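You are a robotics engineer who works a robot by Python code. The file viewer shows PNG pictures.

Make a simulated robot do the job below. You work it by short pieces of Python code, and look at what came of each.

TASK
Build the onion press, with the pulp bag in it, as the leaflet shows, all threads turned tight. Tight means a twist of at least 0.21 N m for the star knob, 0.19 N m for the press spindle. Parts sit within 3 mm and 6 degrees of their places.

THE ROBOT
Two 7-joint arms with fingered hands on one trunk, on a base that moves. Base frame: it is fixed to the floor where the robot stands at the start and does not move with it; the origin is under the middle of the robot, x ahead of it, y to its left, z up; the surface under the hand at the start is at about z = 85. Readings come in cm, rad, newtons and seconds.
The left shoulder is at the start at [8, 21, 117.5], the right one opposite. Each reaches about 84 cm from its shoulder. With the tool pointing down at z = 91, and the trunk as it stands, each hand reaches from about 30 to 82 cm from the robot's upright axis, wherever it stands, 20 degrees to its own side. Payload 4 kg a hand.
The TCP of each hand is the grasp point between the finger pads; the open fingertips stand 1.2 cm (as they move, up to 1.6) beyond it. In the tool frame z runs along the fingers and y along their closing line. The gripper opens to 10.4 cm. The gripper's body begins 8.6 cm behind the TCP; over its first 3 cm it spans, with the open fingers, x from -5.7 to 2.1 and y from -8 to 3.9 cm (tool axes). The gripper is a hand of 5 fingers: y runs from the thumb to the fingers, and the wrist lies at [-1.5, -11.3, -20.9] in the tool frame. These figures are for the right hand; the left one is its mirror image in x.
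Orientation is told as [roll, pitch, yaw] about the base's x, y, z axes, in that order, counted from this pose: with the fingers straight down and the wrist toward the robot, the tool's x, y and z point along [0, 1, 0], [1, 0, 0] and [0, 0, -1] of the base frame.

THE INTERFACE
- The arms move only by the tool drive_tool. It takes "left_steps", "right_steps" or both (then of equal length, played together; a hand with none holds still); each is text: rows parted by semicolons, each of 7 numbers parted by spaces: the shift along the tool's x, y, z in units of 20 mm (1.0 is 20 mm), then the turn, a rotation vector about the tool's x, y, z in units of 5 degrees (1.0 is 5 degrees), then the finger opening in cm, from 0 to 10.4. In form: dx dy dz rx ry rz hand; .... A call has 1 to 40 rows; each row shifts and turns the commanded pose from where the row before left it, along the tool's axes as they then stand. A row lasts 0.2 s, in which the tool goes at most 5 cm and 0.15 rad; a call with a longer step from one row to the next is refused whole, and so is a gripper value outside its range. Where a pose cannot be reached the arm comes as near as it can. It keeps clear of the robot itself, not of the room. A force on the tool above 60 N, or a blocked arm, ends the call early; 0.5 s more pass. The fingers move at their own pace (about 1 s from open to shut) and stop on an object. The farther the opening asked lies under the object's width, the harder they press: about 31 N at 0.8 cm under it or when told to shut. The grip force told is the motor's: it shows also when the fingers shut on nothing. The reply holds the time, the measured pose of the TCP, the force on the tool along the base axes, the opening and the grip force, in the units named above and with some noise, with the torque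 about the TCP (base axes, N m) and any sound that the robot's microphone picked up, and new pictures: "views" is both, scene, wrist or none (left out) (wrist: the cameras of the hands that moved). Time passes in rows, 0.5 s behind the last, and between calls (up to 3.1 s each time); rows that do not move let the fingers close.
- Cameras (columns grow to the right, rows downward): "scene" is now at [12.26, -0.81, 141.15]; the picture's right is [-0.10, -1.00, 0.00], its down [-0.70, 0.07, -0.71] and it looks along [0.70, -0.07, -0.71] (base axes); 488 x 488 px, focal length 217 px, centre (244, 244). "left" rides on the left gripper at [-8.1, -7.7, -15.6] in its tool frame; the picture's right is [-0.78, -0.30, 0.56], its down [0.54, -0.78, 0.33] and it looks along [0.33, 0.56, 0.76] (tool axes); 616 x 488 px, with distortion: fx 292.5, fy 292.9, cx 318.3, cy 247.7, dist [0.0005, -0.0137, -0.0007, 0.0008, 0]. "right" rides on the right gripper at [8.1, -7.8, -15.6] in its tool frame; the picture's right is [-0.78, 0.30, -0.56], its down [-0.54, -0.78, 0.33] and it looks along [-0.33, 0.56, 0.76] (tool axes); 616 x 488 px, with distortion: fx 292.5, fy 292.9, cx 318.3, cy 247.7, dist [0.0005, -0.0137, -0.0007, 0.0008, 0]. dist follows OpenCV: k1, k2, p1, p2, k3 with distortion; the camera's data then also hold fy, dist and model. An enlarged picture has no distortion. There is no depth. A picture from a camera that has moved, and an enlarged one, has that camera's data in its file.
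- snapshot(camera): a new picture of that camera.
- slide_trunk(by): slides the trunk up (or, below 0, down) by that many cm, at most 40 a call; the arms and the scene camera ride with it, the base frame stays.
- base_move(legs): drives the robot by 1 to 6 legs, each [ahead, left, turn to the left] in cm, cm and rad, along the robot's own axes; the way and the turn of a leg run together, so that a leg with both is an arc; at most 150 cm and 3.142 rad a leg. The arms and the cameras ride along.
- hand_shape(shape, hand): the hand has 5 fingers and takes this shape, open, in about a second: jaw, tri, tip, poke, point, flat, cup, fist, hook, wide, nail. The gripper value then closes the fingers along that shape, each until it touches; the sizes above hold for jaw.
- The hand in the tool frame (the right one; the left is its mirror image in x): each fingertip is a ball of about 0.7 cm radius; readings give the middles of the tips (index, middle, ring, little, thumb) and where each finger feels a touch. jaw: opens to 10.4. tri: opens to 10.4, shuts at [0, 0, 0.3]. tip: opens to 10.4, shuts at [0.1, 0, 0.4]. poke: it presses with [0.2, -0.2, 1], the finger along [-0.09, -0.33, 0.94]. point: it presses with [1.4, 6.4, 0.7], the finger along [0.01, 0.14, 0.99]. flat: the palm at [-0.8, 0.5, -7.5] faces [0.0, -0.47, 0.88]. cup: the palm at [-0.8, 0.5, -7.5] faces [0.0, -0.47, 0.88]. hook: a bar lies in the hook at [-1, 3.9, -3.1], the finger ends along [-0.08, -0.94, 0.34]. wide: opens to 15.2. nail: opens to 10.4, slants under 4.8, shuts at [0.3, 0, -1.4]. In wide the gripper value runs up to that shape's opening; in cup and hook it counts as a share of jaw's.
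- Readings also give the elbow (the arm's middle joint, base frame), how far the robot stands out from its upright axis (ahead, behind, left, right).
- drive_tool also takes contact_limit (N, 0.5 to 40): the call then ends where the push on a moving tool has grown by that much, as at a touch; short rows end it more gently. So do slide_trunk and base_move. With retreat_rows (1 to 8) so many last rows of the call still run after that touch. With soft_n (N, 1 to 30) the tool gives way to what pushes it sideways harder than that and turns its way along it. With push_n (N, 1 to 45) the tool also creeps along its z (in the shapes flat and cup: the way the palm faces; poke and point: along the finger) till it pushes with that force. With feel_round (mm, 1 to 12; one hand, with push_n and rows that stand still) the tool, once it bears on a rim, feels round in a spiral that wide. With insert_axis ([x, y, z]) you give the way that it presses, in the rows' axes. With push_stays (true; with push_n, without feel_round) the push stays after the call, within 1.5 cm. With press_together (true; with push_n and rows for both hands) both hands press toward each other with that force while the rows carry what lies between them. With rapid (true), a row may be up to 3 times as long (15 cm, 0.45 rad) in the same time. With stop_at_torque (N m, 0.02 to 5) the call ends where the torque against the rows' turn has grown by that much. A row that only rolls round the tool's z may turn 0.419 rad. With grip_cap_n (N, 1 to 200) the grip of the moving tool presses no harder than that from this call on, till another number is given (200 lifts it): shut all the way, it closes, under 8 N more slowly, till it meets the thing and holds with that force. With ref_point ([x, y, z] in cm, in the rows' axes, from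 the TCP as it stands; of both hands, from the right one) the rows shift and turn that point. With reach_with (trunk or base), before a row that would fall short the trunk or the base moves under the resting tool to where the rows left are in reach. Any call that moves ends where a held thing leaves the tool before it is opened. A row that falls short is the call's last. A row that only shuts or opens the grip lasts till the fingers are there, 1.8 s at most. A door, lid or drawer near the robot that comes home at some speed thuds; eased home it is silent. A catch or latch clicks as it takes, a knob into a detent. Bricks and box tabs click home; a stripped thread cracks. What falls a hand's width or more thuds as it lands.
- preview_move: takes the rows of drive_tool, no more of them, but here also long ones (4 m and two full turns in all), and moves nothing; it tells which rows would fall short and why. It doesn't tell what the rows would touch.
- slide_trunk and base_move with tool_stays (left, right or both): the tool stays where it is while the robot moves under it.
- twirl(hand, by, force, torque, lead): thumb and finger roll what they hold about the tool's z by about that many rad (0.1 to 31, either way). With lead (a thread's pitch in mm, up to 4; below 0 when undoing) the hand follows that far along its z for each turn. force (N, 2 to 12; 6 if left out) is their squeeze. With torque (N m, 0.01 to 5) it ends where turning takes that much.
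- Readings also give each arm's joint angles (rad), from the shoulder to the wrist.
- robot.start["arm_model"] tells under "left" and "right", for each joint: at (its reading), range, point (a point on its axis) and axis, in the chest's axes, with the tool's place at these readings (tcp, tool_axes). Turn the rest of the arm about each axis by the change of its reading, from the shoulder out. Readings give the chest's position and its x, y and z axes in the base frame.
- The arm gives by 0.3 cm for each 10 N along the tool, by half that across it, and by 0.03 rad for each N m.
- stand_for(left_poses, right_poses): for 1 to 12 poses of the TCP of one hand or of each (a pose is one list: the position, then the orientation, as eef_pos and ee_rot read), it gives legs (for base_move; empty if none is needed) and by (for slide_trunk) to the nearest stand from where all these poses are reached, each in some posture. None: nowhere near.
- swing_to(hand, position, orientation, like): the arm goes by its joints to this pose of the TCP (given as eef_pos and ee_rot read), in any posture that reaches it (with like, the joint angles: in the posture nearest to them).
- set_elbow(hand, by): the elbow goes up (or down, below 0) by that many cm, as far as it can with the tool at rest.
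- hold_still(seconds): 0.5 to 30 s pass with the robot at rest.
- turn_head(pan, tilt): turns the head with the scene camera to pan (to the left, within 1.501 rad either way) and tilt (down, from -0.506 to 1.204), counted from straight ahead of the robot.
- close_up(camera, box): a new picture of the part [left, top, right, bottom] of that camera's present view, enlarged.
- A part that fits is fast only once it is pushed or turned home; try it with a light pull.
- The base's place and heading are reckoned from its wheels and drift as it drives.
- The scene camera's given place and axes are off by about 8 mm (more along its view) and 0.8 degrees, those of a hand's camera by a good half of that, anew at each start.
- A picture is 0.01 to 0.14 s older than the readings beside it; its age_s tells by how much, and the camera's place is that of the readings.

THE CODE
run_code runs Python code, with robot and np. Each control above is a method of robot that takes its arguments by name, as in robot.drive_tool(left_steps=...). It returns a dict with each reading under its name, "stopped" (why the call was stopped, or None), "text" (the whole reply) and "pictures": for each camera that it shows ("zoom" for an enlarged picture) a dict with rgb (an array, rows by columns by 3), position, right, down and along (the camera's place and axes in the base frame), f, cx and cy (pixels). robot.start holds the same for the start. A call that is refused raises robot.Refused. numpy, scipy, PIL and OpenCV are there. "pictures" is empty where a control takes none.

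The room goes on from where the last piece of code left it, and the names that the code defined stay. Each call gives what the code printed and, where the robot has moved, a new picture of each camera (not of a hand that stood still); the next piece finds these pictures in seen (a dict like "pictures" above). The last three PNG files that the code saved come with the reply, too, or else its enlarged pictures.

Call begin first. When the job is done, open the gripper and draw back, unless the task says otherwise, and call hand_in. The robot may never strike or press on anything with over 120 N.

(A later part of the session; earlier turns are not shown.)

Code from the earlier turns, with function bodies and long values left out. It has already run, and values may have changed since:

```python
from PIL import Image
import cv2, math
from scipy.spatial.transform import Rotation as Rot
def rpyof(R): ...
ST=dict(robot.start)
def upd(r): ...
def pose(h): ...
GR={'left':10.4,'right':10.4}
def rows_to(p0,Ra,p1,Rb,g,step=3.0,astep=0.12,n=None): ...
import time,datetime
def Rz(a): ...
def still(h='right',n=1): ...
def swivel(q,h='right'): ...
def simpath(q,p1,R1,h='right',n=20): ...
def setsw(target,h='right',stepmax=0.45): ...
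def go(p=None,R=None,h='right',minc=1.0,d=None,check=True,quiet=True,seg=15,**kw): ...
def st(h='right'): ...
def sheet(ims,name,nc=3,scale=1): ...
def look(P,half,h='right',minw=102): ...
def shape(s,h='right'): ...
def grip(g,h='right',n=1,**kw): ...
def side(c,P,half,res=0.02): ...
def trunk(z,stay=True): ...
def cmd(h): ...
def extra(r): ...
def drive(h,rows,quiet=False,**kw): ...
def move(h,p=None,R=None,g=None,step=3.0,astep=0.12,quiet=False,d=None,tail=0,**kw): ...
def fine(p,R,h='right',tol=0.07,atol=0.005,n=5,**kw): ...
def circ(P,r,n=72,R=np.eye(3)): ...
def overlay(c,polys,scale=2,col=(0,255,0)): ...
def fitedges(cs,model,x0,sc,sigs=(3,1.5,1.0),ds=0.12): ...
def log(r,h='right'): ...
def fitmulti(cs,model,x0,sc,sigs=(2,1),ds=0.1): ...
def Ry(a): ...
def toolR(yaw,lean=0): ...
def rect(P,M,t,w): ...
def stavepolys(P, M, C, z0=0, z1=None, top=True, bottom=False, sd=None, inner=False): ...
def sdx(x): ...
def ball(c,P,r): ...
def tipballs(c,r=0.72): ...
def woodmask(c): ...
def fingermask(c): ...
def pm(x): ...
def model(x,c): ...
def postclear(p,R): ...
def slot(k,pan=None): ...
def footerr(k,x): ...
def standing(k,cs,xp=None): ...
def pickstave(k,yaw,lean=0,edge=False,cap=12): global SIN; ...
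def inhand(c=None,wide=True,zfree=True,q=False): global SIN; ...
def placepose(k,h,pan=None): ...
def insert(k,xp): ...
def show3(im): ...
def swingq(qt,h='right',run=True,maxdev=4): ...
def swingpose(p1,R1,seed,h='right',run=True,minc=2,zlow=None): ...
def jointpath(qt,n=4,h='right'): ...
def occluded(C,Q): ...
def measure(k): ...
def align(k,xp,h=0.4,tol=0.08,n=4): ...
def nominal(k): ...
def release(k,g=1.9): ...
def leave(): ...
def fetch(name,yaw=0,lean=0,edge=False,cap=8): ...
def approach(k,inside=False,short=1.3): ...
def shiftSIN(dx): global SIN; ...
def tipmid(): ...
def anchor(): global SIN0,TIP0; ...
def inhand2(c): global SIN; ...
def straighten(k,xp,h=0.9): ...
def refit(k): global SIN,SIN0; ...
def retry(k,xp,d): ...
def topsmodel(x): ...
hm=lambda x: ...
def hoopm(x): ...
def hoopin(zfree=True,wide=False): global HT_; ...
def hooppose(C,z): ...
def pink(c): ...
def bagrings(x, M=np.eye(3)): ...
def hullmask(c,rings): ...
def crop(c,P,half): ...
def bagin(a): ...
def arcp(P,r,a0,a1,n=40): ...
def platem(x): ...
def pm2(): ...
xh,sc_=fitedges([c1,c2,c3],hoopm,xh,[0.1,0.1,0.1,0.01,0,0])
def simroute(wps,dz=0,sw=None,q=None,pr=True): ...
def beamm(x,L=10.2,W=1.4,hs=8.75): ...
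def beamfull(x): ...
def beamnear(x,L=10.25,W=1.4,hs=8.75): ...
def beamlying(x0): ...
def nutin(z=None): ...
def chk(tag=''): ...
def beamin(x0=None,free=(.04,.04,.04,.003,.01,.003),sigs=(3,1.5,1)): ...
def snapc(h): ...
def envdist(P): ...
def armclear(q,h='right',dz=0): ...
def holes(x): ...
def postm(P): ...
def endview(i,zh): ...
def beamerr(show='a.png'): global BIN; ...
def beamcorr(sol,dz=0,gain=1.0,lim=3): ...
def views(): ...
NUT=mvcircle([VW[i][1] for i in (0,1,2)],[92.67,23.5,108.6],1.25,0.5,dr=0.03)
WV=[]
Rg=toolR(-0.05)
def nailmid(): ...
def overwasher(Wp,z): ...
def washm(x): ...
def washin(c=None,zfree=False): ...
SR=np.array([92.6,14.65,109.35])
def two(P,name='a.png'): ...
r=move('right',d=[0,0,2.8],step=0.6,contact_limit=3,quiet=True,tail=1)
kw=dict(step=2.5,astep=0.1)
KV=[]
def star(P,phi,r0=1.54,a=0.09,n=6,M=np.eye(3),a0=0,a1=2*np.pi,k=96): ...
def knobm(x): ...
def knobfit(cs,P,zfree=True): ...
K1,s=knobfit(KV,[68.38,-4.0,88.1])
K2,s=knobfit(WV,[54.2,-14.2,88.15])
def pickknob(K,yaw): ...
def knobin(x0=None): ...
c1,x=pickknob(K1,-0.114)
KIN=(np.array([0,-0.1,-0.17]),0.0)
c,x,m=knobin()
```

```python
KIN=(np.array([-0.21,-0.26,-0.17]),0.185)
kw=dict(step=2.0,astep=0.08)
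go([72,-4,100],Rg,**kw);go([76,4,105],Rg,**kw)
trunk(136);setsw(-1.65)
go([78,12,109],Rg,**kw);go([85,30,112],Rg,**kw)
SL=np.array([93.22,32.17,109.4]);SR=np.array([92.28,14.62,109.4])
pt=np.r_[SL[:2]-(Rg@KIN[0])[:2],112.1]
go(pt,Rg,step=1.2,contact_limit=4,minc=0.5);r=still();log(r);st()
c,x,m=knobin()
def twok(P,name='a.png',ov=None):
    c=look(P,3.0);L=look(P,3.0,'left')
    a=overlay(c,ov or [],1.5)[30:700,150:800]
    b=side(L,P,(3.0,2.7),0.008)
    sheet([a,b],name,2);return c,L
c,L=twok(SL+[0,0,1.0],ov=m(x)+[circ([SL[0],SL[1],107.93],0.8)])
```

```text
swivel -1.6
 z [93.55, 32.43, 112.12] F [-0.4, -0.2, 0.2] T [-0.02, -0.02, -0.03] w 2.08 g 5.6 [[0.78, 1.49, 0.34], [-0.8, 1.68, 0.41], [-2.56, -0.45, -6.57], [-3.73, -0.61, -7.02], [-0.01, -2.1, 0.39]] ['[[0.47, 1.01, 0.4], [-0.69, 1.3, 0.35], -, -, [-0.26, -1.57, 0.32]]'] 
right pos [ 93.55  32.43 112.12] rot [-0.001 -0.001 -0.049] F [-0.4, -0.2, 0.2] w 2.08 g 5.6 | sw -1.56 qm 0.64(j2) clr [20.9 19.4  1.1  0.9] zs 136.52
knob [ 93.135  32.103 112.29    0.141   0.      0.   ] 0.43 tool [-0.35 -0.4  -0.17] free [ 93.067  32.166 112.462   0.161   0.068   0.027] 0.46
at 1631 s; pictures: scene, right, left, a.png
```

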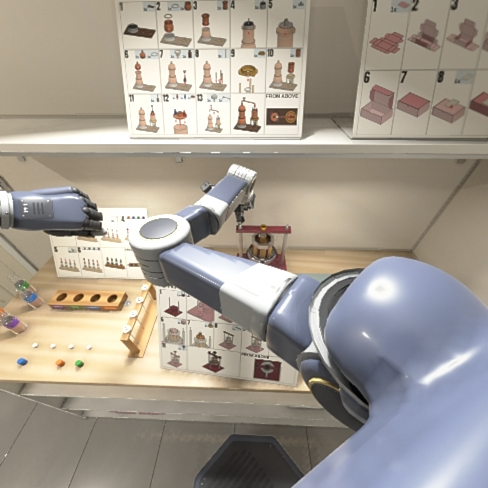

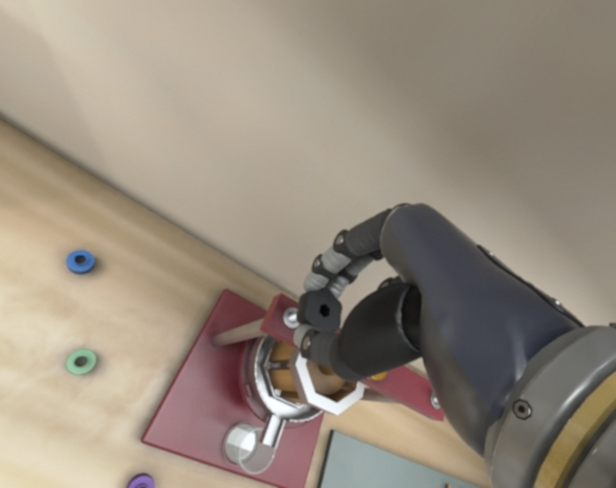

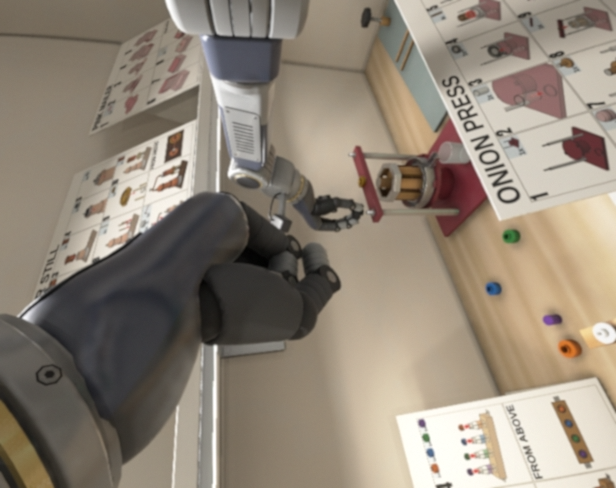

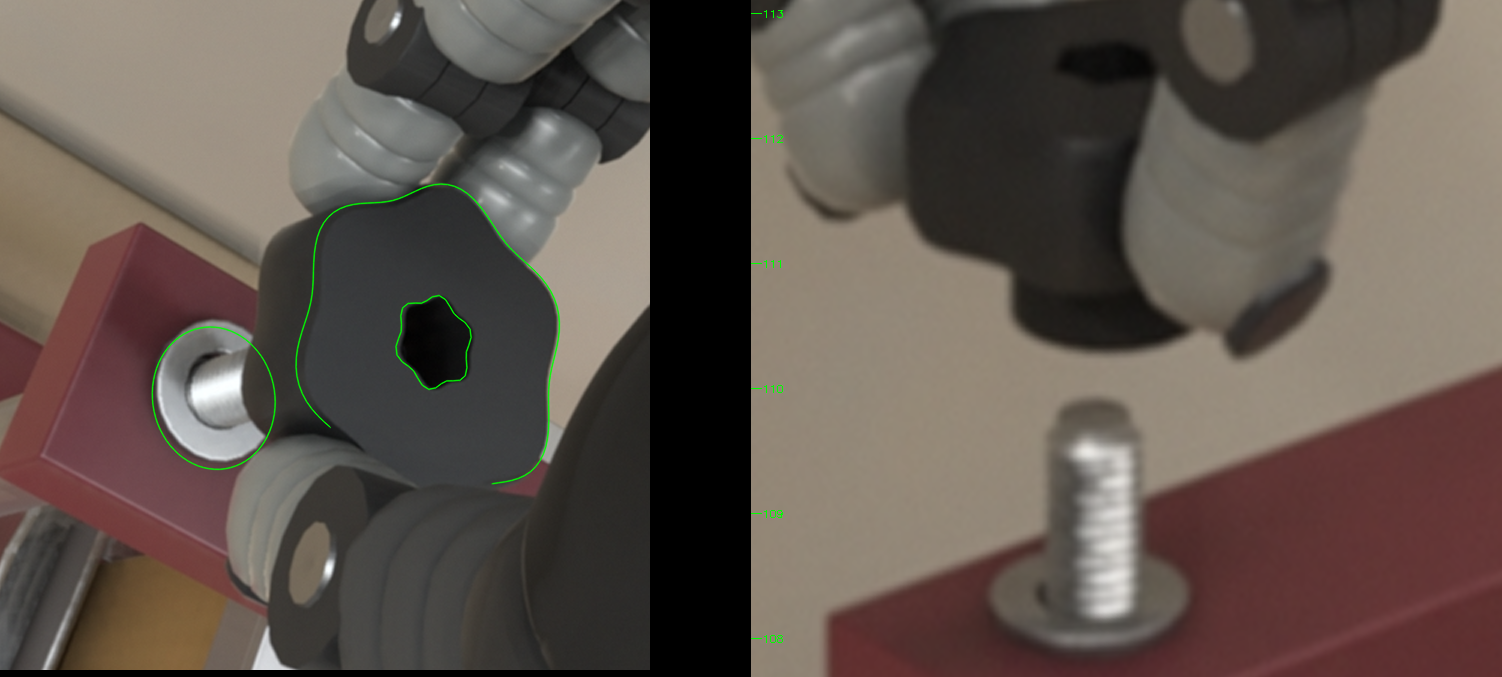

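```python
r=move('right',d=[0.07,0.09,-0.55],step=0.15,contact_limit=2,quiet=True,tail=2);log(r)
c,L=twok(SL+[0,0,1.0],'a.png')
```

```text
z [93.64, 32.34, 111.58] F [0.5, -1.1, -0.6] T [0.0, -0.01, 0.03] w 2.09 g 5.2 [[0.78, 1.49, 0.34], [-0.8, 1.68, 0.41], [-2.56, -0.45, -6.57], [-3.73, -0.61, -7.02], [-0.01, -2.1, 0.39]] ['[[0.45, 0.99, 0.42], [-0.66, 1.24, 0.44], -, -, [-0.19, -1.58, 0.39]]']
at 1632 s; pictures: scene, right, a.png
```

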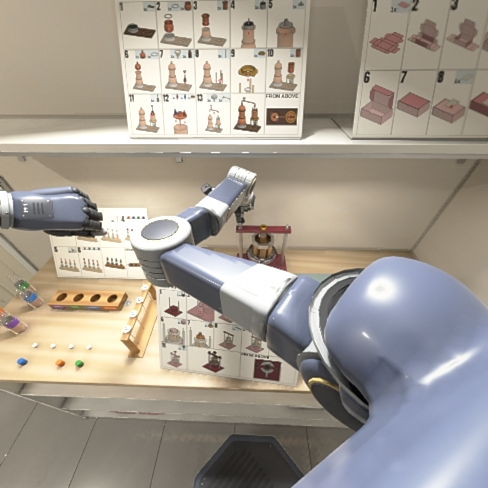

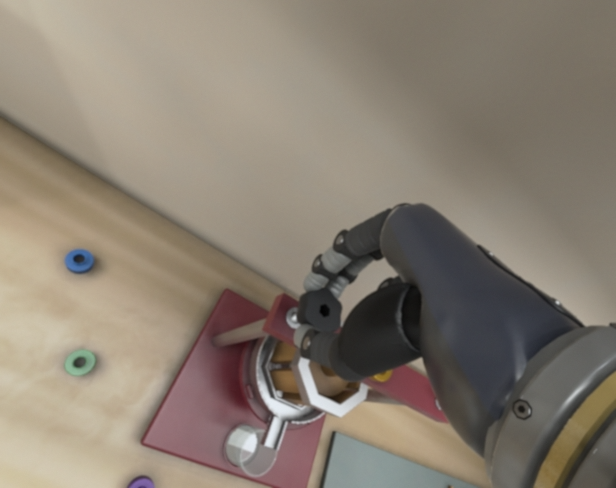

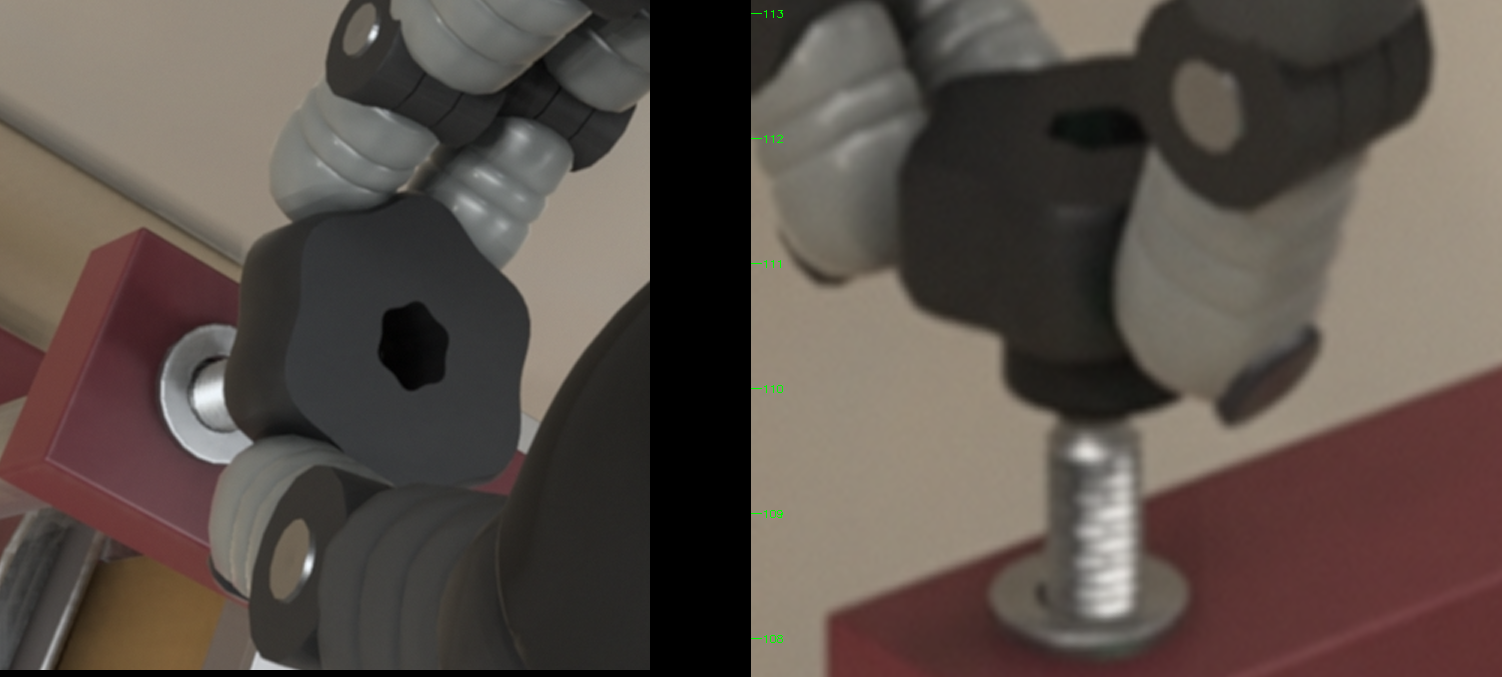

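```python
r=move('right',d=[0.0,0.02,-1.3],step=0.12,contact_limit=2.5,quiet=True);log(r)
r=drive('right',[[0,0,0,0,0,0,0]]*4,quiet=True,push_n=3);log(r)
c,L=twok(SL+[0,0,1.0],'a.png')
c,x,m=knobin()
```

```text
z [93.58, 32.49, 110.18] F [-0.7, 1.1, 1.1] T [0.02, 0.03, 0.04] w 2.22 g 7.3 [[0.87, 1.42, 0.36], [-0.88, 1.66, 0.25], [-2.49, -0.33, -6.64], [-3.67, -0.52, -7.13], [-0.01, -2.1, 0.39]] ['[[0.48, 0.93, 0.46], [-0.67, 1.22, 0.31], -, -, [-0.19, -1.57, 0.31]]'] 
 z [93.5, 32.63, 110.17] F [-1.3, 1.5, 2.3] T [0.0, 0.01, -0.02] w 2.4 g 8.1 [[0.84, 1.44, 0.31], [-0.88, 1.66, 0.25], [-2.49, -0.33, -6.64], [-3.67, -0.52, -7.13], [-0.01, -2.1, 0.39]] ['[[0.54, 0.96, 0.25], [-0.69, 1.17, 0.31], -, -, [-0.22, -1.6, 0.32]]'] 
knob [ 93.382  32.037 110.34    0.132   0.      0.   ] 0.45 tool [-0.6  -0.09 -0.17] free [ 93.163  32.329 110.841   0.162   0.055   0.033] 0.43
at 1636 s; pictures: scene, right, a.png
```

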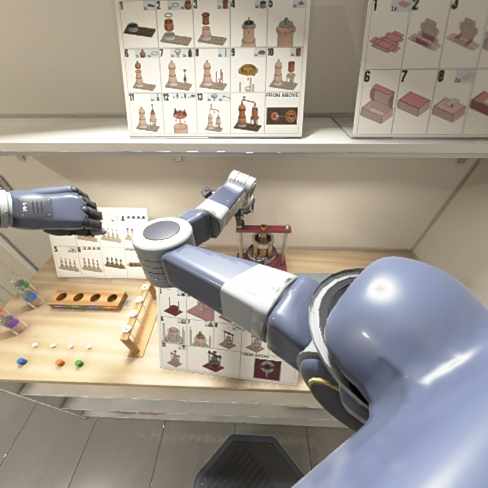

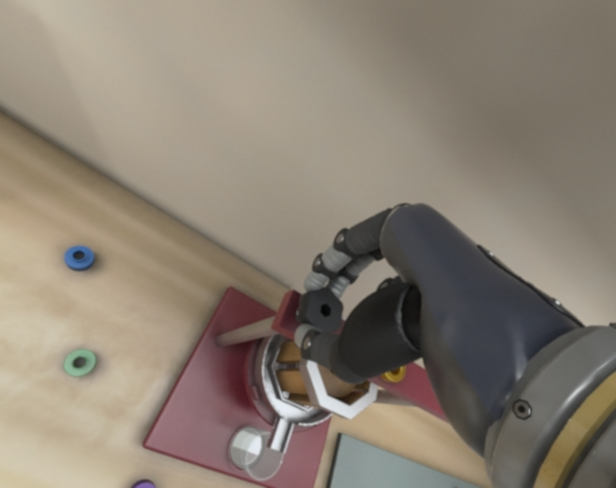

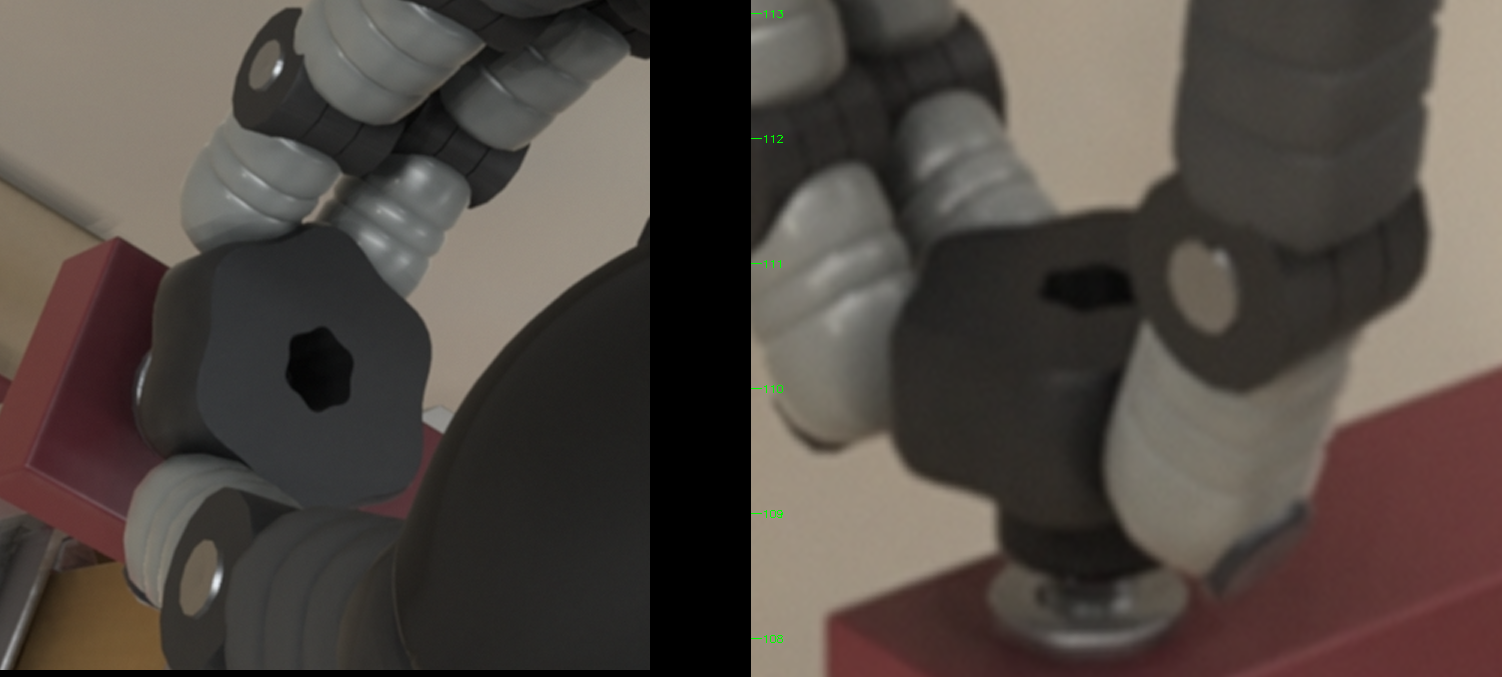

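```python
def turnrows(dyaw,ctr,g=0,step=0.1,lead=0):
    # rows that turn the tool about the vertical through ctr (tool xy offset)
    p,R=cmd('right');n=max(1,int(math.ceil(abs(dyaw)/step)));rows=[];C=p+R@np.array(ctr);pp,RR=p,R
    for i in range(1,n+1):
        Ri=Rz(dyaw*i/n)@R;pi=C+Rz(dyaw*i/n)@(p-C)+[0,0,lead*dyaw*i/n/2/np.pi]
        rows+=rows_to(pp,RR,pi,Ri,g,n=1);pp,RR=pi,Ri
    return rows,pp,RR
def turn(dyaw,ctr=(0,0,0),g=None,step=0.1,lead=0,**kw):
    g=GR['right'] if g is None else g
    rows,pp,RR=turnrows(dyaw,ctr,g,step,lead)
    qs,e=simpath(np.array(ST['right_joint angles']),pp,RR,'right',10);m=np.min([armclear(q) for q in qs],0)
    if e>0.2 or m.min()<0.3 or min(q[3] for q in qs)<0.4: raise RuntimeError(f'turn {e} {m} {qs[-1]}')
    return drive('right',rows,quiet=True,**kw)
for y in (0.9,-0.5):
    qs,e=simpath(np.array(ST['right_joint angles']),pose('right')[0],toolR(y),'right',10);print(y,e,np.round(qs[-1],2),np.min([armclear(q) for q in qs],0))
r=grip(4.6,n=2,quiet=True)
r=turn(1.047,(-0.25,-0.1,0));log(r);st()
r=grip(0,n=3,grip_cap_n=8,quiet=True);log(r)
r=turn(-1.3,(-0.2,-0.1,0),push_n=3);log(r);st()
c,L=twok(SL+[0,0,1.0],'a.png')
```

```text
0.9 0.0010345065113505762 [ 0.17  1.54  1.73  0.98 -0.98 -1.3  -1.46] [16.591 15.091  1.868  2.621]
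-0.5 0.0005548973809892155 [-0.18  1.41  1.52  1.09 -1.65 -0.94  0.4 ] [18.195 16.695  2.907  2.73 ]
 z [93.27, 32.29, 109.91] F [-1.2, 0.0, -1.2] T [-0.01, 0.01, 0.02] w 4.67 g 0.0 [[0.89, 2.96, 0.35], [-0.91, 3.01, 0.33], [-2.5, -0.77, -5.53], [-3.59, -0.86, -6.21], [-0.06, -3.15, 0.29]] [] 
right pos [ 93.27  32.29 109.91] rot [ 0.005 -0.001  0.998] F [-1.2, 0.0, -1.2] w 4.67 g 0.0 | sw -1.49 qm 0.64(j6) clr [16.  14.5  1.9  3.4] zs 137.43
 z [93.4, 32.6, 109.96] F [-0.4, 1.7, 0.0] T [0.01, -0.02, 0.03] w 2.13 g 5.0 [[0.88, 1.24, 0.33], [-0.85, 1.58, 0.43], [-2.52, -0.64, -5.78], [-3.55, -0.9, -6.51], [-0.02, -2.31, 0.28]] ['[[0.51, 0.92, 0.45], [-0.65, 1.12, 0.39], -, -, [-0.12, -1.84, 0.35]]'] 
 z [93.7, 32.34, 110.01] F [2.5, -1.1, 1.9] T [-0.05, 0.0, 0.03] w 1.96 g 8.3 [[0.88, 1.24, 0.33], [-0.85, 1.58, 0.43], [-2.56, -0.49, -6.45], [-3.65, -0.54, -7.08], [0.07, -2.32, 0.28]] ['[[0.59, 0.9, 0.47], [-0.71, 1.08, 0.36], -, -, [-0.07, -1.68, 0.27]]'] 
right pos [ 93.7   32.34 110.01] rot [ 0.004 -0.009 -0.3  ] F [2.5, -1.1, 1.9] w 1.96 g 8.3 | sw -1.69 qm 0.78(j2) clr [18.5 17.   3.3  3.1] zs 137.45
at 1645 s; pictures: scene, right, a.png
```

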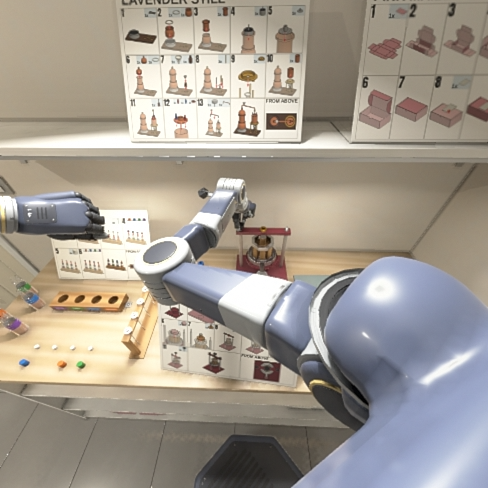

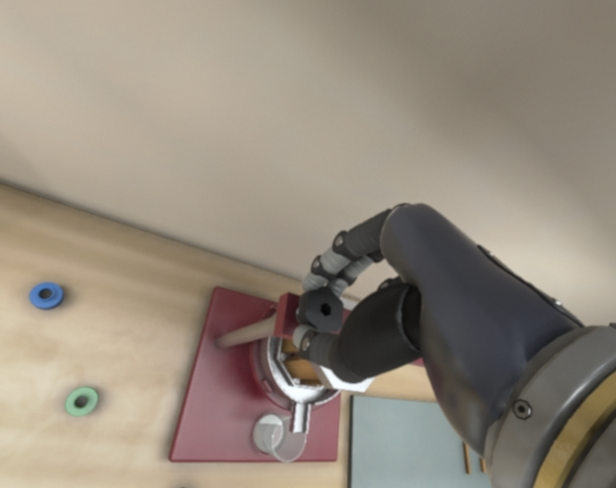

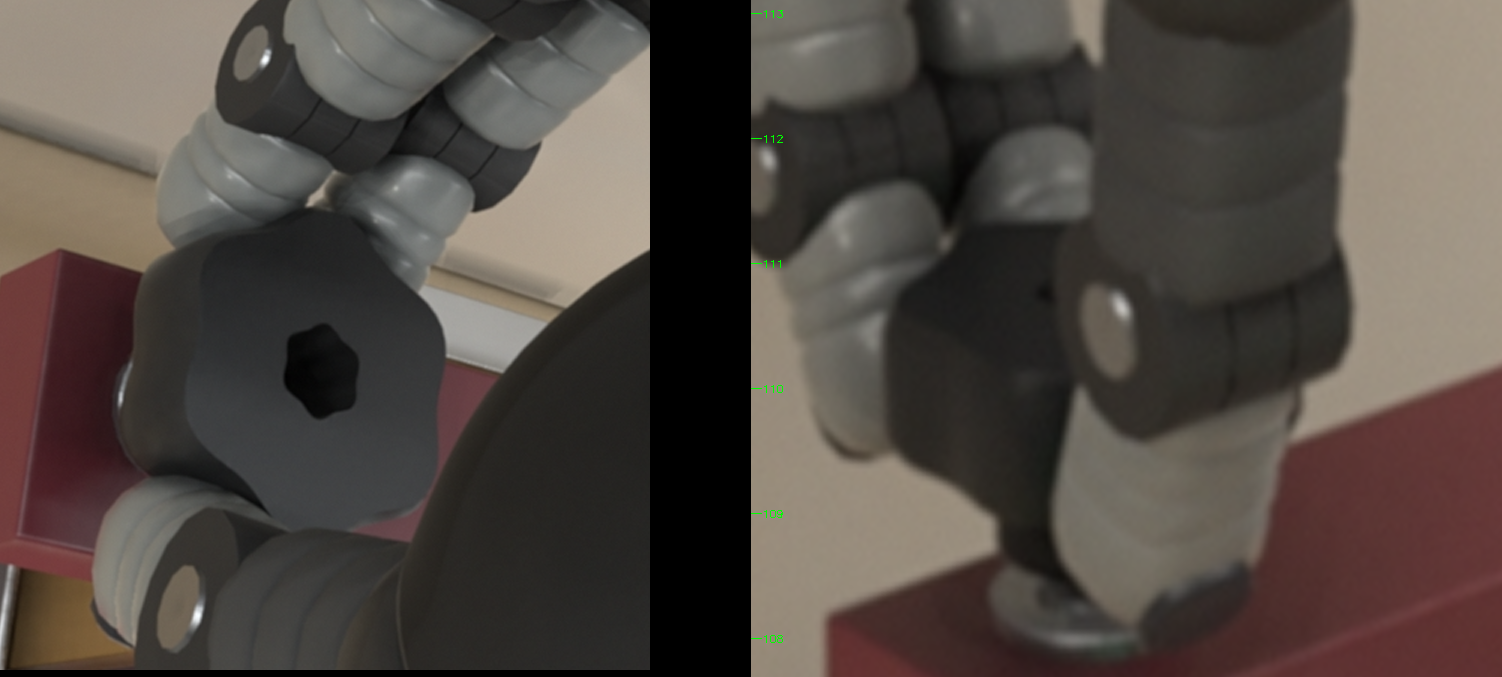

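```python
KOFF=np.array([-0.2,-0.3,0])
def atyaw(C,yaw,z,off=None):
    off=KOFF if off is None else off
    R=toolR(yaw);return np.r_[np.array(C[:2])-(R@off)[:2],z],R
def arcto(C,y1,z1,g,step=0.1,off=None,tail=0,**kw):
    p,R=cmd('right');y0=rpyof(R)[2];n=max(1,int(math.ceil(abs(y1-y0)/step)));rows=[];pp,RR=p,R
    e0=p-atyaw(C,y0,p[2],off)[0];E0=Rot.from_matrix(R@toolR(y0).T).as_rotvec()
    for i in range(1,n+1):
        t=i/n;pi,Ri=atyaw(C,y0+(y1-y0)*t,p[2]+(z1-p[2])*t,off);pi=pi+e0*(1-t);Ri=Rot.from_rotvec(E0*(1-t)).as_matrix()@Ri
        rows+=rows_to(pp,RR,pi,Ri,g,n=1);pp,RR=pi,Ri
    qs,e=simpath(np.array(ST['right_joint angles']),pp,RR,'right',6);m=np.min([armclear(q) for q in qs],0)
    if e>0.2 or m.min()<0.3 or min(q[3] for q in qs)<0.4: raise RuntimeError(f'arc {e} {m} {qs[-1]}')
    rows+=[[0,0,0,0,0,0,g]]*tail
    assert len(rows)<=40
    return drive('right',rows,quiet=True,**kw)
def strokes(C,z,n,y0=0.75,y1=-0.297,lim=0.1,pitch=0.125,cap=8):
    for i in range(n):
        grip(4.6,quiet=True)
        r=arcto(C,y0,z,4.6,0.14,tail=1)
        if r['stopped'] or r['short']: log(r);return z,'err'
        r=grip(0,n=2,grip_cap_n=cap,quiet=True);w=r['right_width']
        z-=pitch*(y0-y1)/2/np.pi
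        r=arcto(C,y1,z,0,0.08,stop_at_torque=lim)
        print(i,r['time_s'],r['right_eef_pos'],r['right_ee_rot'][2],'F',r['right_contact_force'],'T',r['right_torque'],'w',w,r['right_width'],'sw',round(swivel(ST['right_joint angles']),2),'zs',ST['chest position'][2])
        if r['stopped'] or r['short']: return z,r['stopped']
        if np.linalg.norm(r['right_contact_force'])>8: return z,'force'
    return z,None
CL=np.array([93.4,32.23])
zk,why=strokes(CL,110.0,6);print(zk,why)
grip(4.6,quiet=True);r=arcto(CL,0.75,zk,4.6,0.14,tail=1)
c,L=twok(SL+[0,0,1.0],'a.png')
```

```text
0 1654.6 [93.87, 32.4, 109.97] -0.3 F [2.7, 1.4, -1.0] T [0.02, -0.05, 0.04] w 2.23 1.96 sw -1.68 zs 137.62
1 1663.4 [93.7, 32.34, 109.93] -0.296 F [1.6, 1.5, -0.3] T [0.0, -0.03, 0.02] w 2.38 2.06 sw -1.67 zs 137.28
2 1672.4 [93.84, 32.31, 109.93] -0.3 F [1.5, 1.8, 0.7] T [0.03, -0.05, 0.04] w 2.04 2.07 sw -1.67 zs 137.34
3 1680.9 [93.76, 32.32, 109.92] -0.3 F [0.3, -2.0, 0.2] T [-0.02, -0.02, 0.01] w 2.19 2.08 sw -1.64 zs 136.42
4 1689.8 [93.82, 32.34, 109.83] -0.292 F [1.4, -1.9, 2.4] T [0.0, 0.01, 0.02] w 2.24 2.11 sw -1.67 zs 137.08
5 1698.7 [93.71, 32.4, 109.81] -0.303 F [4.1, 0.9, 1.0] T [0.01, -0.02, 0.03] w 1.95 1.9 sw -1.67 zs 137.44
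109.87502358093712 None
at 1703 s; pictures: scene, right, a.png
```

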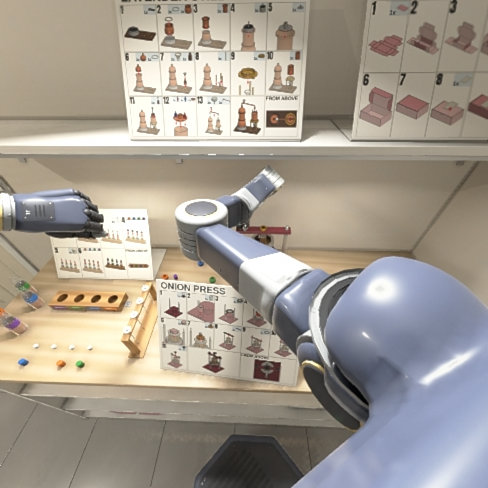

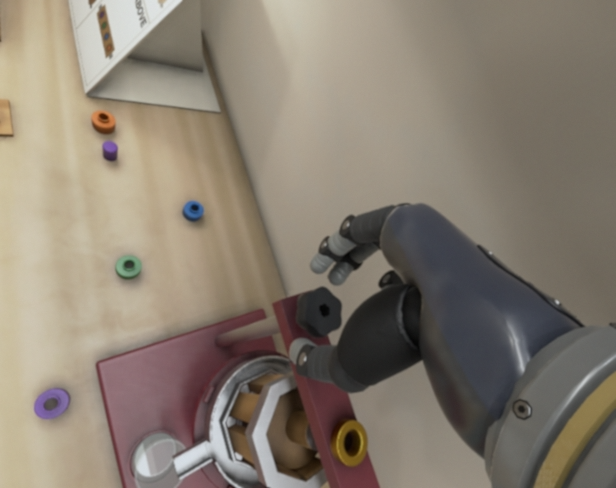

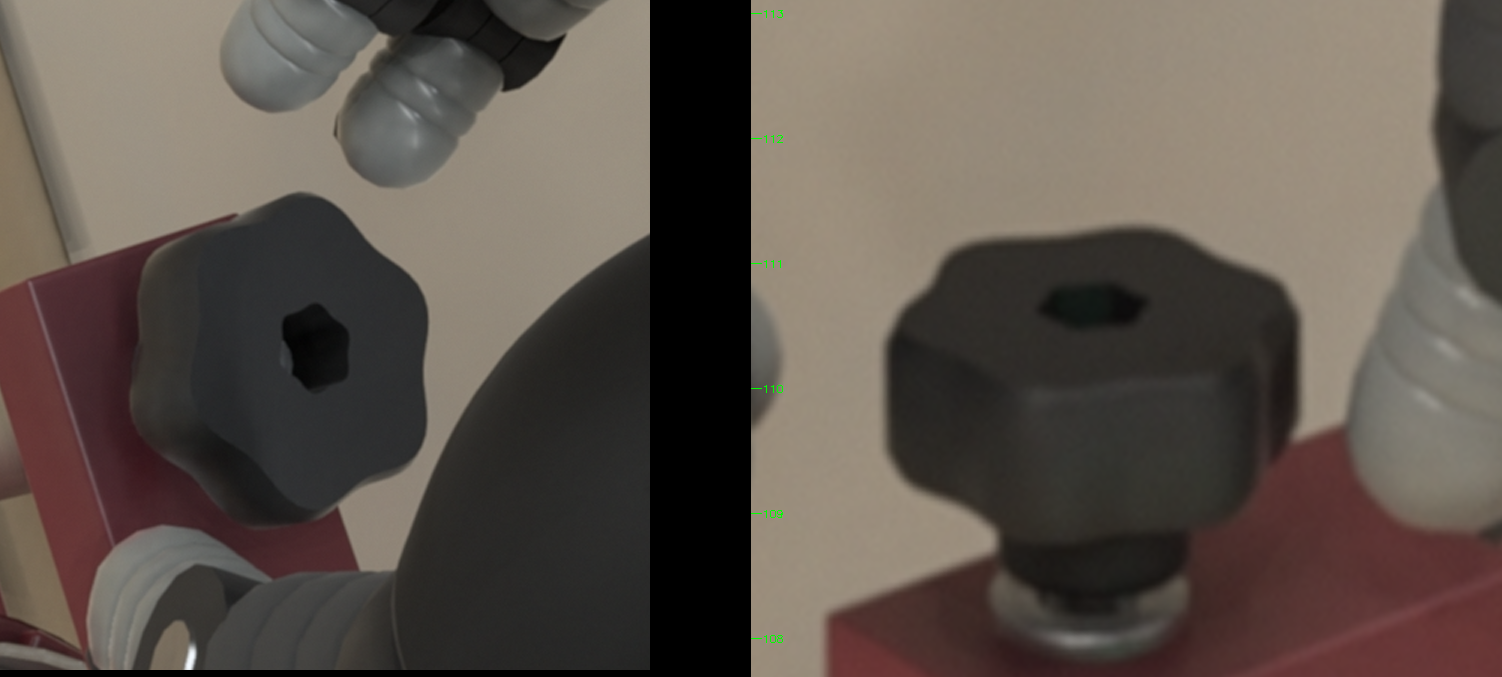

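```python
t0=time.time()
zk,why=strokes(CL,zk,20);print(zk,why,time.time()-t0)
c,L=twok(SL+[0,0,1.0],'a.png')
```

```text
0 1708.9 [93.89, 32.44, 109.73] -0.294 F [1.3, 0.4, 0.1] T [0.0, -0.01, 0.02] w 2.28 2.19 sw -1.69 zs 137.6
1 1717.4 [93.85, 32.39, 109.9] -0.3 F [1.7, -0.3, 0.1] T [0.0, -0.05, 0.03] w 1.86 1.84 sw -1.68 zs 137.48
2 1726.6 [93.81, 32.43, 109.91] -0.295 F [4.2, 1.6, 0.3] T [0.04, 0.03, 0.06] w 2.21 2.03 sw -1.68 zs 137.09
3 1735.7 [93.63, 32.44, 109.86] -0.296 F [1.1, -0.8, 0.2] T [-0.03, -0.02, 0.01] w 1.95 1.89 sw -1.69 zs 137.46
4 1744.6 [93.75, 32.35, 109.85] -0.291 F [2.4, 1.8, 3.1] T [0.01, -0.03, 0.02] w 1.98 1.77 sw -1.68 zs 137.91
5 1753.5 [93.8, 32.32, 109.88] -0.298 F [1.5, 0.2, -0.2] T [0.0, -0.01, 0.01] w 2.34 2.01 sw -1.68 zs 137.43
6 1762.4 [93.84, 32.29, 109.64] -0.296 F [-2.8, 2.9, -0.3] T [0.0, 0.03, 0.01] w 2.03 1.96 sw -1.65 zs 137.57
7 1771.3 [93.55, 32.34, 109.66] -0.302 F [-1.1, -1.4, -0.1] T [0.02, -0.02, 0.03] w 2.36 2.11 sw -1.63 zs 136.82
8 1780.0 [93.65, 32.37, 109.76] -0.293 F [2.8, 1.0, -0.3] T [0.02, -0.03, 0.04] w 1.87 2.0 sw -1.64 zs 137.52
9 1788.9 [93.91, 32.29, 109.51] -0.294 F [0.1, -1.3, 0.0] T [0.02, -0.04, 0.03] w 2.05 2.17 sw -1.64 zs 137.25
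10 1797.9 [93.92, 32.45, 109.62] -0.301 F [0.8, 1.2, 1.2] T [0.0, 0.01, 0.04] w 2.05 1.95 sw -1.63 zs 137.07
11 1806.7 [93.75, 32.36, 109.58] -0.301 F [-0.5, 1.5, 1.5] T [0.01, 0.03, 0.0] w 2.27 2.1 sw -1.61 zs 136.93
12 1815.4 [93.81, 32.34, 109.46] -0.299 F [1.4, 1.2, -0.2] T [-0.02, -0.05, 0.04] w 2.16 2.1 sw -1.61 zs 136.79
13 1824.6 [93.69, 32.35, 109.56] -0.298 F [0.9, -0.2, 0.3] T [-0.03, -0.03, 0.03] w 2.12 2.22 sw -1.62 zs 137.17
14 1833.4 [93.89, 32.38, 109.47] -0.301 F [1.9, 1.6, 0.4] T [-0.03, 0.01, 0.03] w 2.18 2.06 sw -1.61 zs 136.33
15 1842.7 [93.84, 32.25, 109.68] -0.292 F [1.5, 0.7, 0.2] T [-0.01, 0.0, 0.08] w 2.17 2.08 sw -1.61 zs 136.43
  >> stopped in row 9 (right hand): the torque grew by the amount asked; the commanded pose is now the measured one
16 1851.9 [93.73, 32.51, 109.55] 0.123 F [2.2, 1.5, 0.2] T [0.02, -0.01, 0.11] w 1.95 1.92 sw -1.48 zs 135.8
109.52092372692564 stopped in row 9 (right hand): the torque grew by the amount asked; the commanded pose is now the measured one 213.46904397010803
at 1852 s; pictures: scene, right, a.png
```

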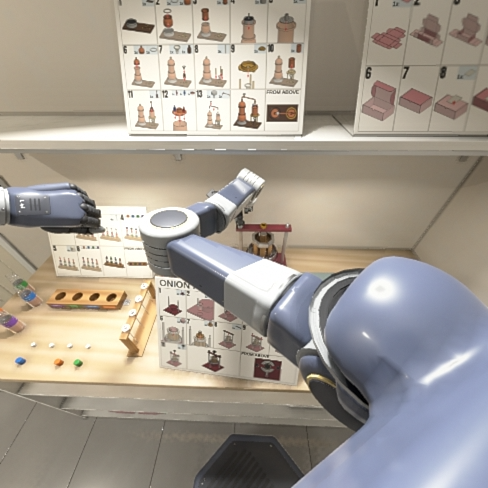

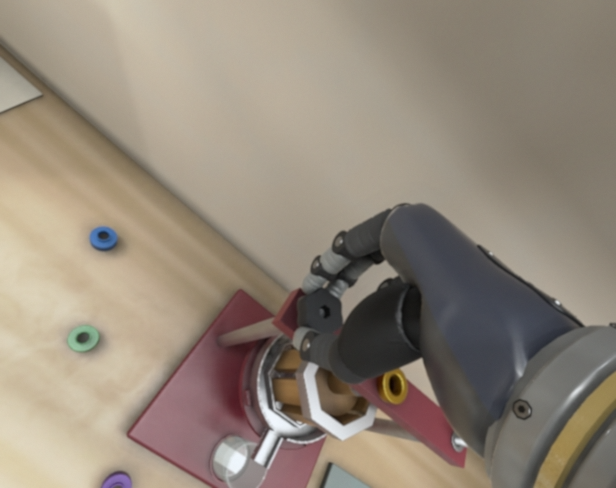

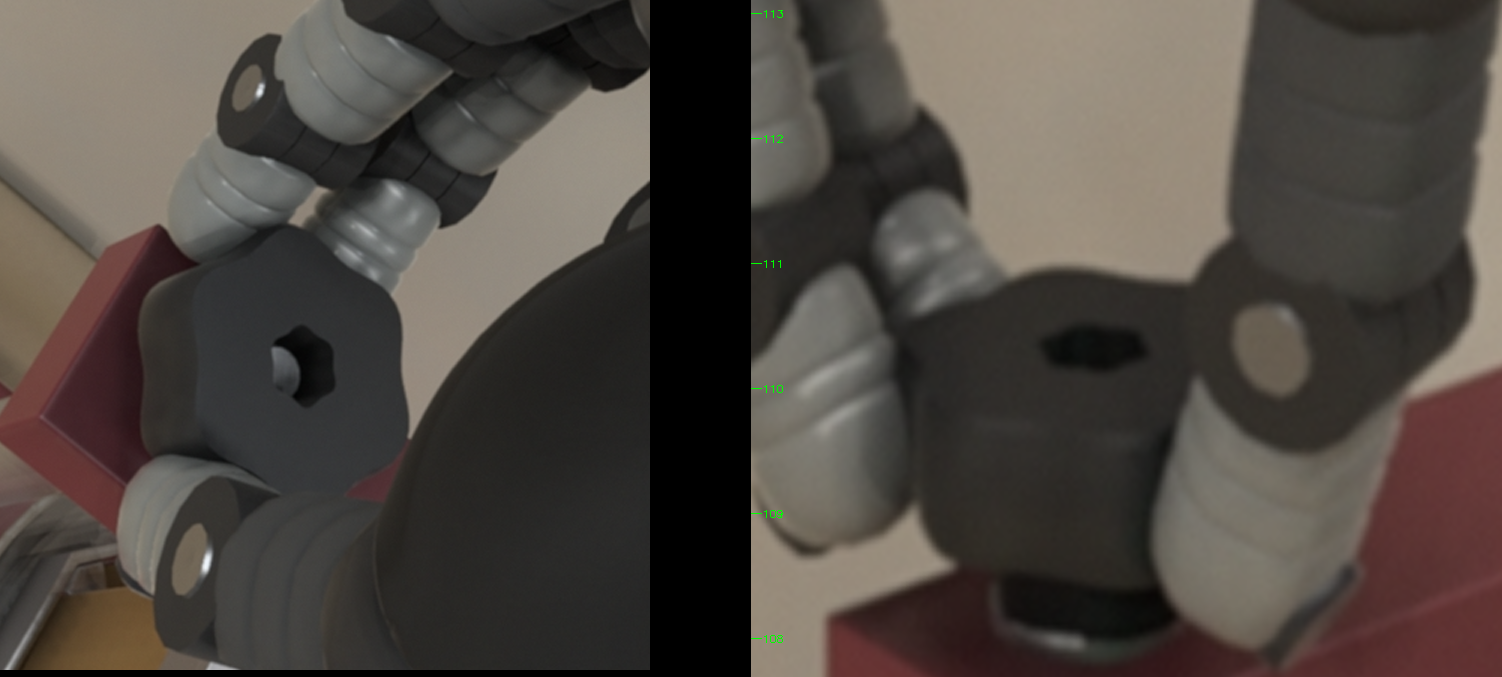

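```python
def kang(P,zfix=True):
    # lobe angle of the knob from the hand camera
    p,R=pose('right');c=look(P,3);yw=rpyof(R)[2]
    def m(x): return [star(x[:3],x[3],1.53,0.1,a0=yw-2.3,a1=yw+2.6),star(x[:3],x[3],0.43,0.04,k=36)]
    best=None
    for ph in np.arange(0,np.pi/3,np.pi/9):
        x,s=fitedges([c],m,[*P,ph],[.06,.06,0,.05],sigs=(5,2.5))
        if best is None or s>best[1]: best=(x,s)
    x,s=fitedges([c],m,best[0],[.02,.02,0,.02],sigs=(1.5,))
    return x[3]%(np.pi/3),x,s,c,m
def axT(r,C):
    p=np.array(r['right_eef_pos']);F=np.array(r['right_contact_force']);d=(np.array(C[:2])-p[:2])/100
    return r['right_torque'][2]-(d[0]*F[1]-d[1]*F[0])
KT=np.array([93.25,32.2,109.95])
grip(4.6,quiet=True);r=upd(robot.hold_still(seconds=2));print('zero',r['right_torque'],r['right_contact_force'])
ph,x,s,c,m=kang(KT);print(ph,x,s)
y0=ph-0.1
while y0<0.1: y0+=np.pi/3
print('grip yaw',y0)
r=arcto(CL,y0,109.55,4.6,0.12,tail=1)
r=grip(0,n=3,grip_cap_n=28,quiet=True);log(r)
def tighten(C,KT,z,target,n=14,dy=0.05,angf=kang,off=None,ymin=-0.45):
    out=[]
    for i in range(n):
        y=rpyof(cmd('right')[1])[2]-dy
        if y<ymin: print('end of stroke');break
        r=arcto(C,y,z,0,0.025,off=off)
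        r=upd(robot.hold_still(seconds=1.0));T=axT(r,C)
        a=angf(KT) if angf else (0,0,0)
        print(f"yaw {r['right_ee_rot'][2]:.3f} knob {a[0]:.3f} ({a[2]:.2f}) T {T:.3f}",r['right_torque'],r['right_contact_force'],'w',r['right_width'],'g',r['right_grip_force'],extra(r) or '');out.append(T)
        if T>=target: break
    return out
o=tighten(CL,KT,109.55,0.30,n=12)
c,L=twok(SL+[0,0,1.0],'a.png')
```

```text
zero [-0.02, -0.01, 0.01] [0.0, -0.1, 0.2]
0.570872319657117 [ 93.29   32.241 109.95    0.571] 0.42046405718018837
grip yaw 0.47087231965711707
 z [93.49, 32.48, 109.59] F [0.2, -0.1, 0.5] T [0.02, -0.05, -0.08] w 1.59 g 25.6 [[0.99, 1.07, 0.35], [-0.9, 1.45, 0.43], [-2.4, -0.66, -6.32], [-3.63, -0.82, -6.9], [0.11, -2.32, 0.26]] ['[[0.84, 0.72, 0.41], [-0.66, 1.01, 0.37], -, -, [-0.1, -1.8, 0.29]]'] 
yaw 0.425 knob 0.580 (0.39) T 0.115 [0.01, -0.03, 0.11] [-1.0, 3.7, -0.8] w 1.33 g 28.5 
yaw 0.375 knob 0.533 (0.38) T -0.068 [0.03, -0.03, -0.07] [0.5, 1.9, 1.1] w 1.3 g 28.1 
yaw 0.328 knob 0.502 (0.38) T 0.058 [0.06, -0.03, 0.03] [-2.1, 7.4, 0.4] w 1.4 g 27.9 
yaw 0.274 knob 0.502 (0.38) T 0.080 [0.09, -0.06, 0.05] [-2.5, 7.7, -1.2] w 1.34 g 27.5 
yaw 0.227 knob 0.486 (0.38) T 0.097 [0.03, -0.06, 0.07] [-2.0, 7.8, -0.3] w 1.34 g 28.8 
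yaw 0.182 knob 0.514 (0.39) T 0.185 [0.03, -0.02, 0.15] [-2.5, 8.9, 0.2] w 1.34 g 28.2 
yaw 0.136 knob 0.435 (0.39) T 0.152 [0.08, -0.08, 0.11] [-2.2, 11.1, -0.7] w 1.34 g 28.3 
yaw 0.081 knob 0.369 (0.39) T 0.107 [0.05, -0.06, 0.06] [-1.9, 11.3, -0.3] w 1.35 g 27.8 
yaw 0.032 knob 0.325 (0.40) T 0.165 [0.03, -0.05, 0.12] [-1.0, 14.2, -0.1] w 1.35 g 28.3 
yaw -0.014 knob 0.306 (0.40) T 0.122 [0.09, -0.06, 0.07] [-0.5, 15.5, 0.3] w 1.35 g 27.9 
yaw -0.063 knob 0.231 (0.40) T 0.162 [0.09, -0.09, 0.11] [0.3, 15.3, -0.2] w 1.35 g 27.8 
yaw -0.112 knob 0.203 (0.39) T 0.207 [0.07, -0.04, 0.13] [0.9, 18.4, -0.2] w 1.35 g 27.8
at 1879 s; pictures: scene, right, left, a.png
```

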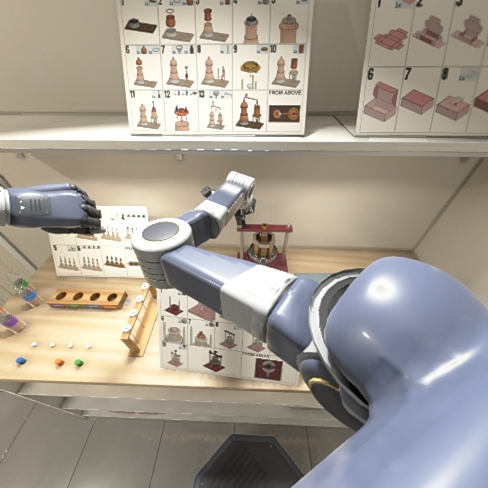

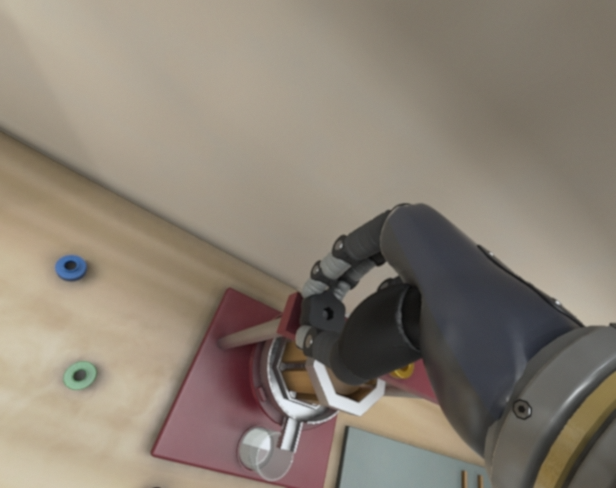

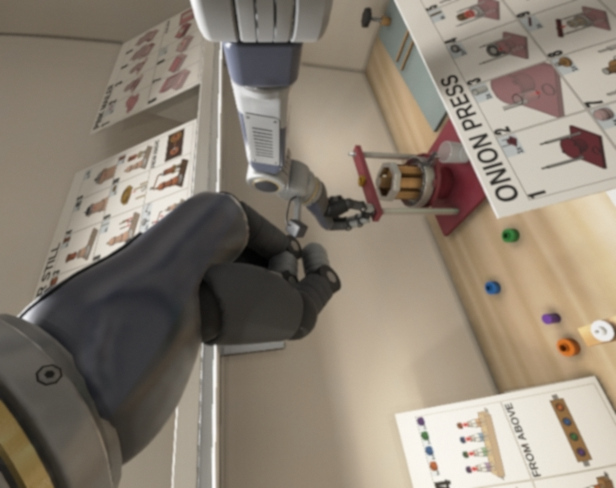

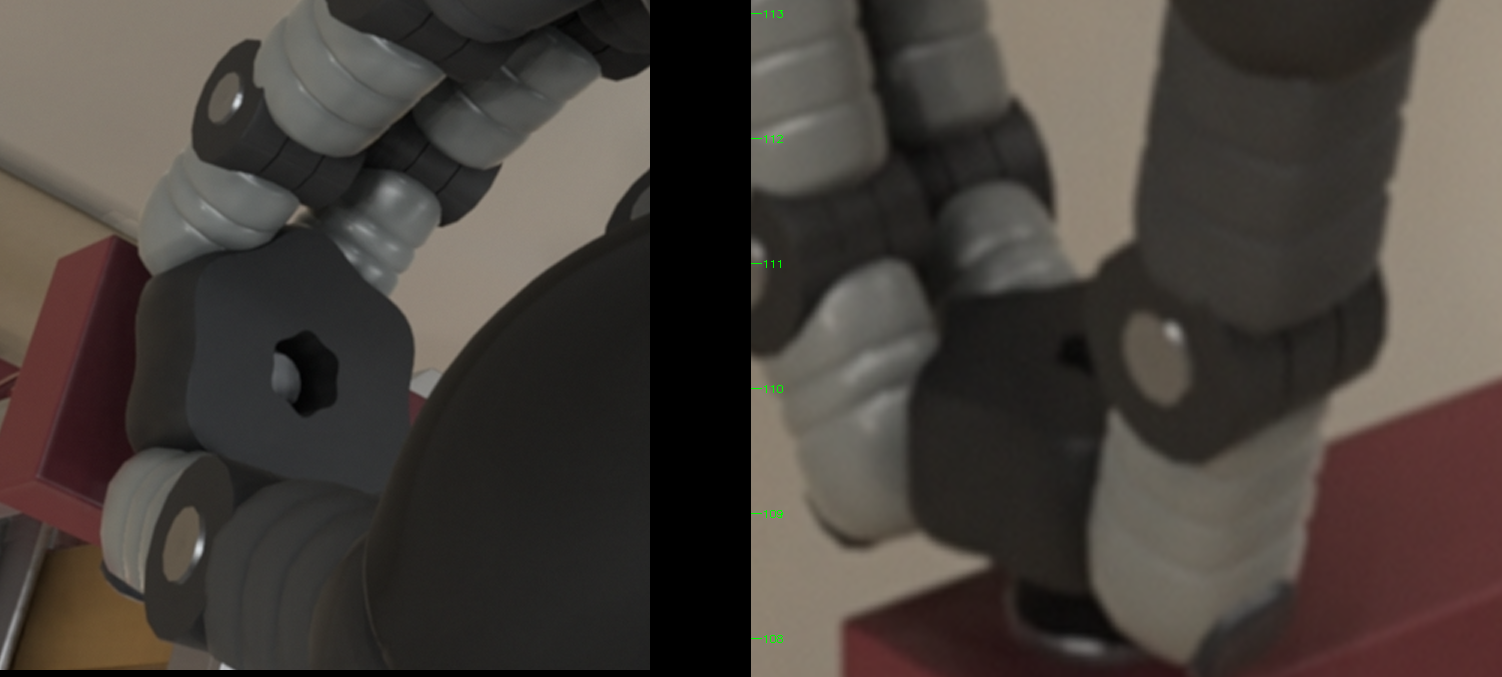

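```python
r=grip(4.6,n=2,quiet=True);log(r)
r=arcto(CL,0.75,109.6,4.6,0.12,tail=1)
r=upd(robot.hold_still(seconds=1));log(r)
ph,x,s,c,m=kang(KT);print(ph,x,s)
c,L=twok(SL+[0,0,1.0],'a.png')
print(L['position'])
c=look([90,24,97],12);Image.fromarray(overlay(c,hoopm(xh)+[circ(NUT[0],1.27)],1.5)).save('b.png')
```

```text
z [93.83, 32.79, 109.53] F [-0.6, -0.8, 0.2] T [0.03, -0.01, -0.03] w 4.59 g 0.1 [[0.79, 2.96, 0.4], [-0.89, 3.07, 0.44], [-2.59, -0.73, -5.54], [-3.56, -0.79, -6.16], [-0.05, -3.08, 0.28]] [] 
 z [93.57, 31.3, 109.54] F [-0.2, 0.4, -0.8] T [-0.03, 0.01, -0.01] w 4.59 g 0.1 [[0.79, 2.96, 0.4], [-0.89, 3.07, 0.44], [-2.59, -0.73, -5.54], [-3.56, -0.79, -6.16], [-0.05, -3.08, 0.28]] [] 
0.19077162673015757 [ 93.199  32.231 109.95    0.191] 0.3875884285902095
[ 50.23  69.83 135.41]
at 1885 s; pictures: scene, right, left, a.png, b.png
```

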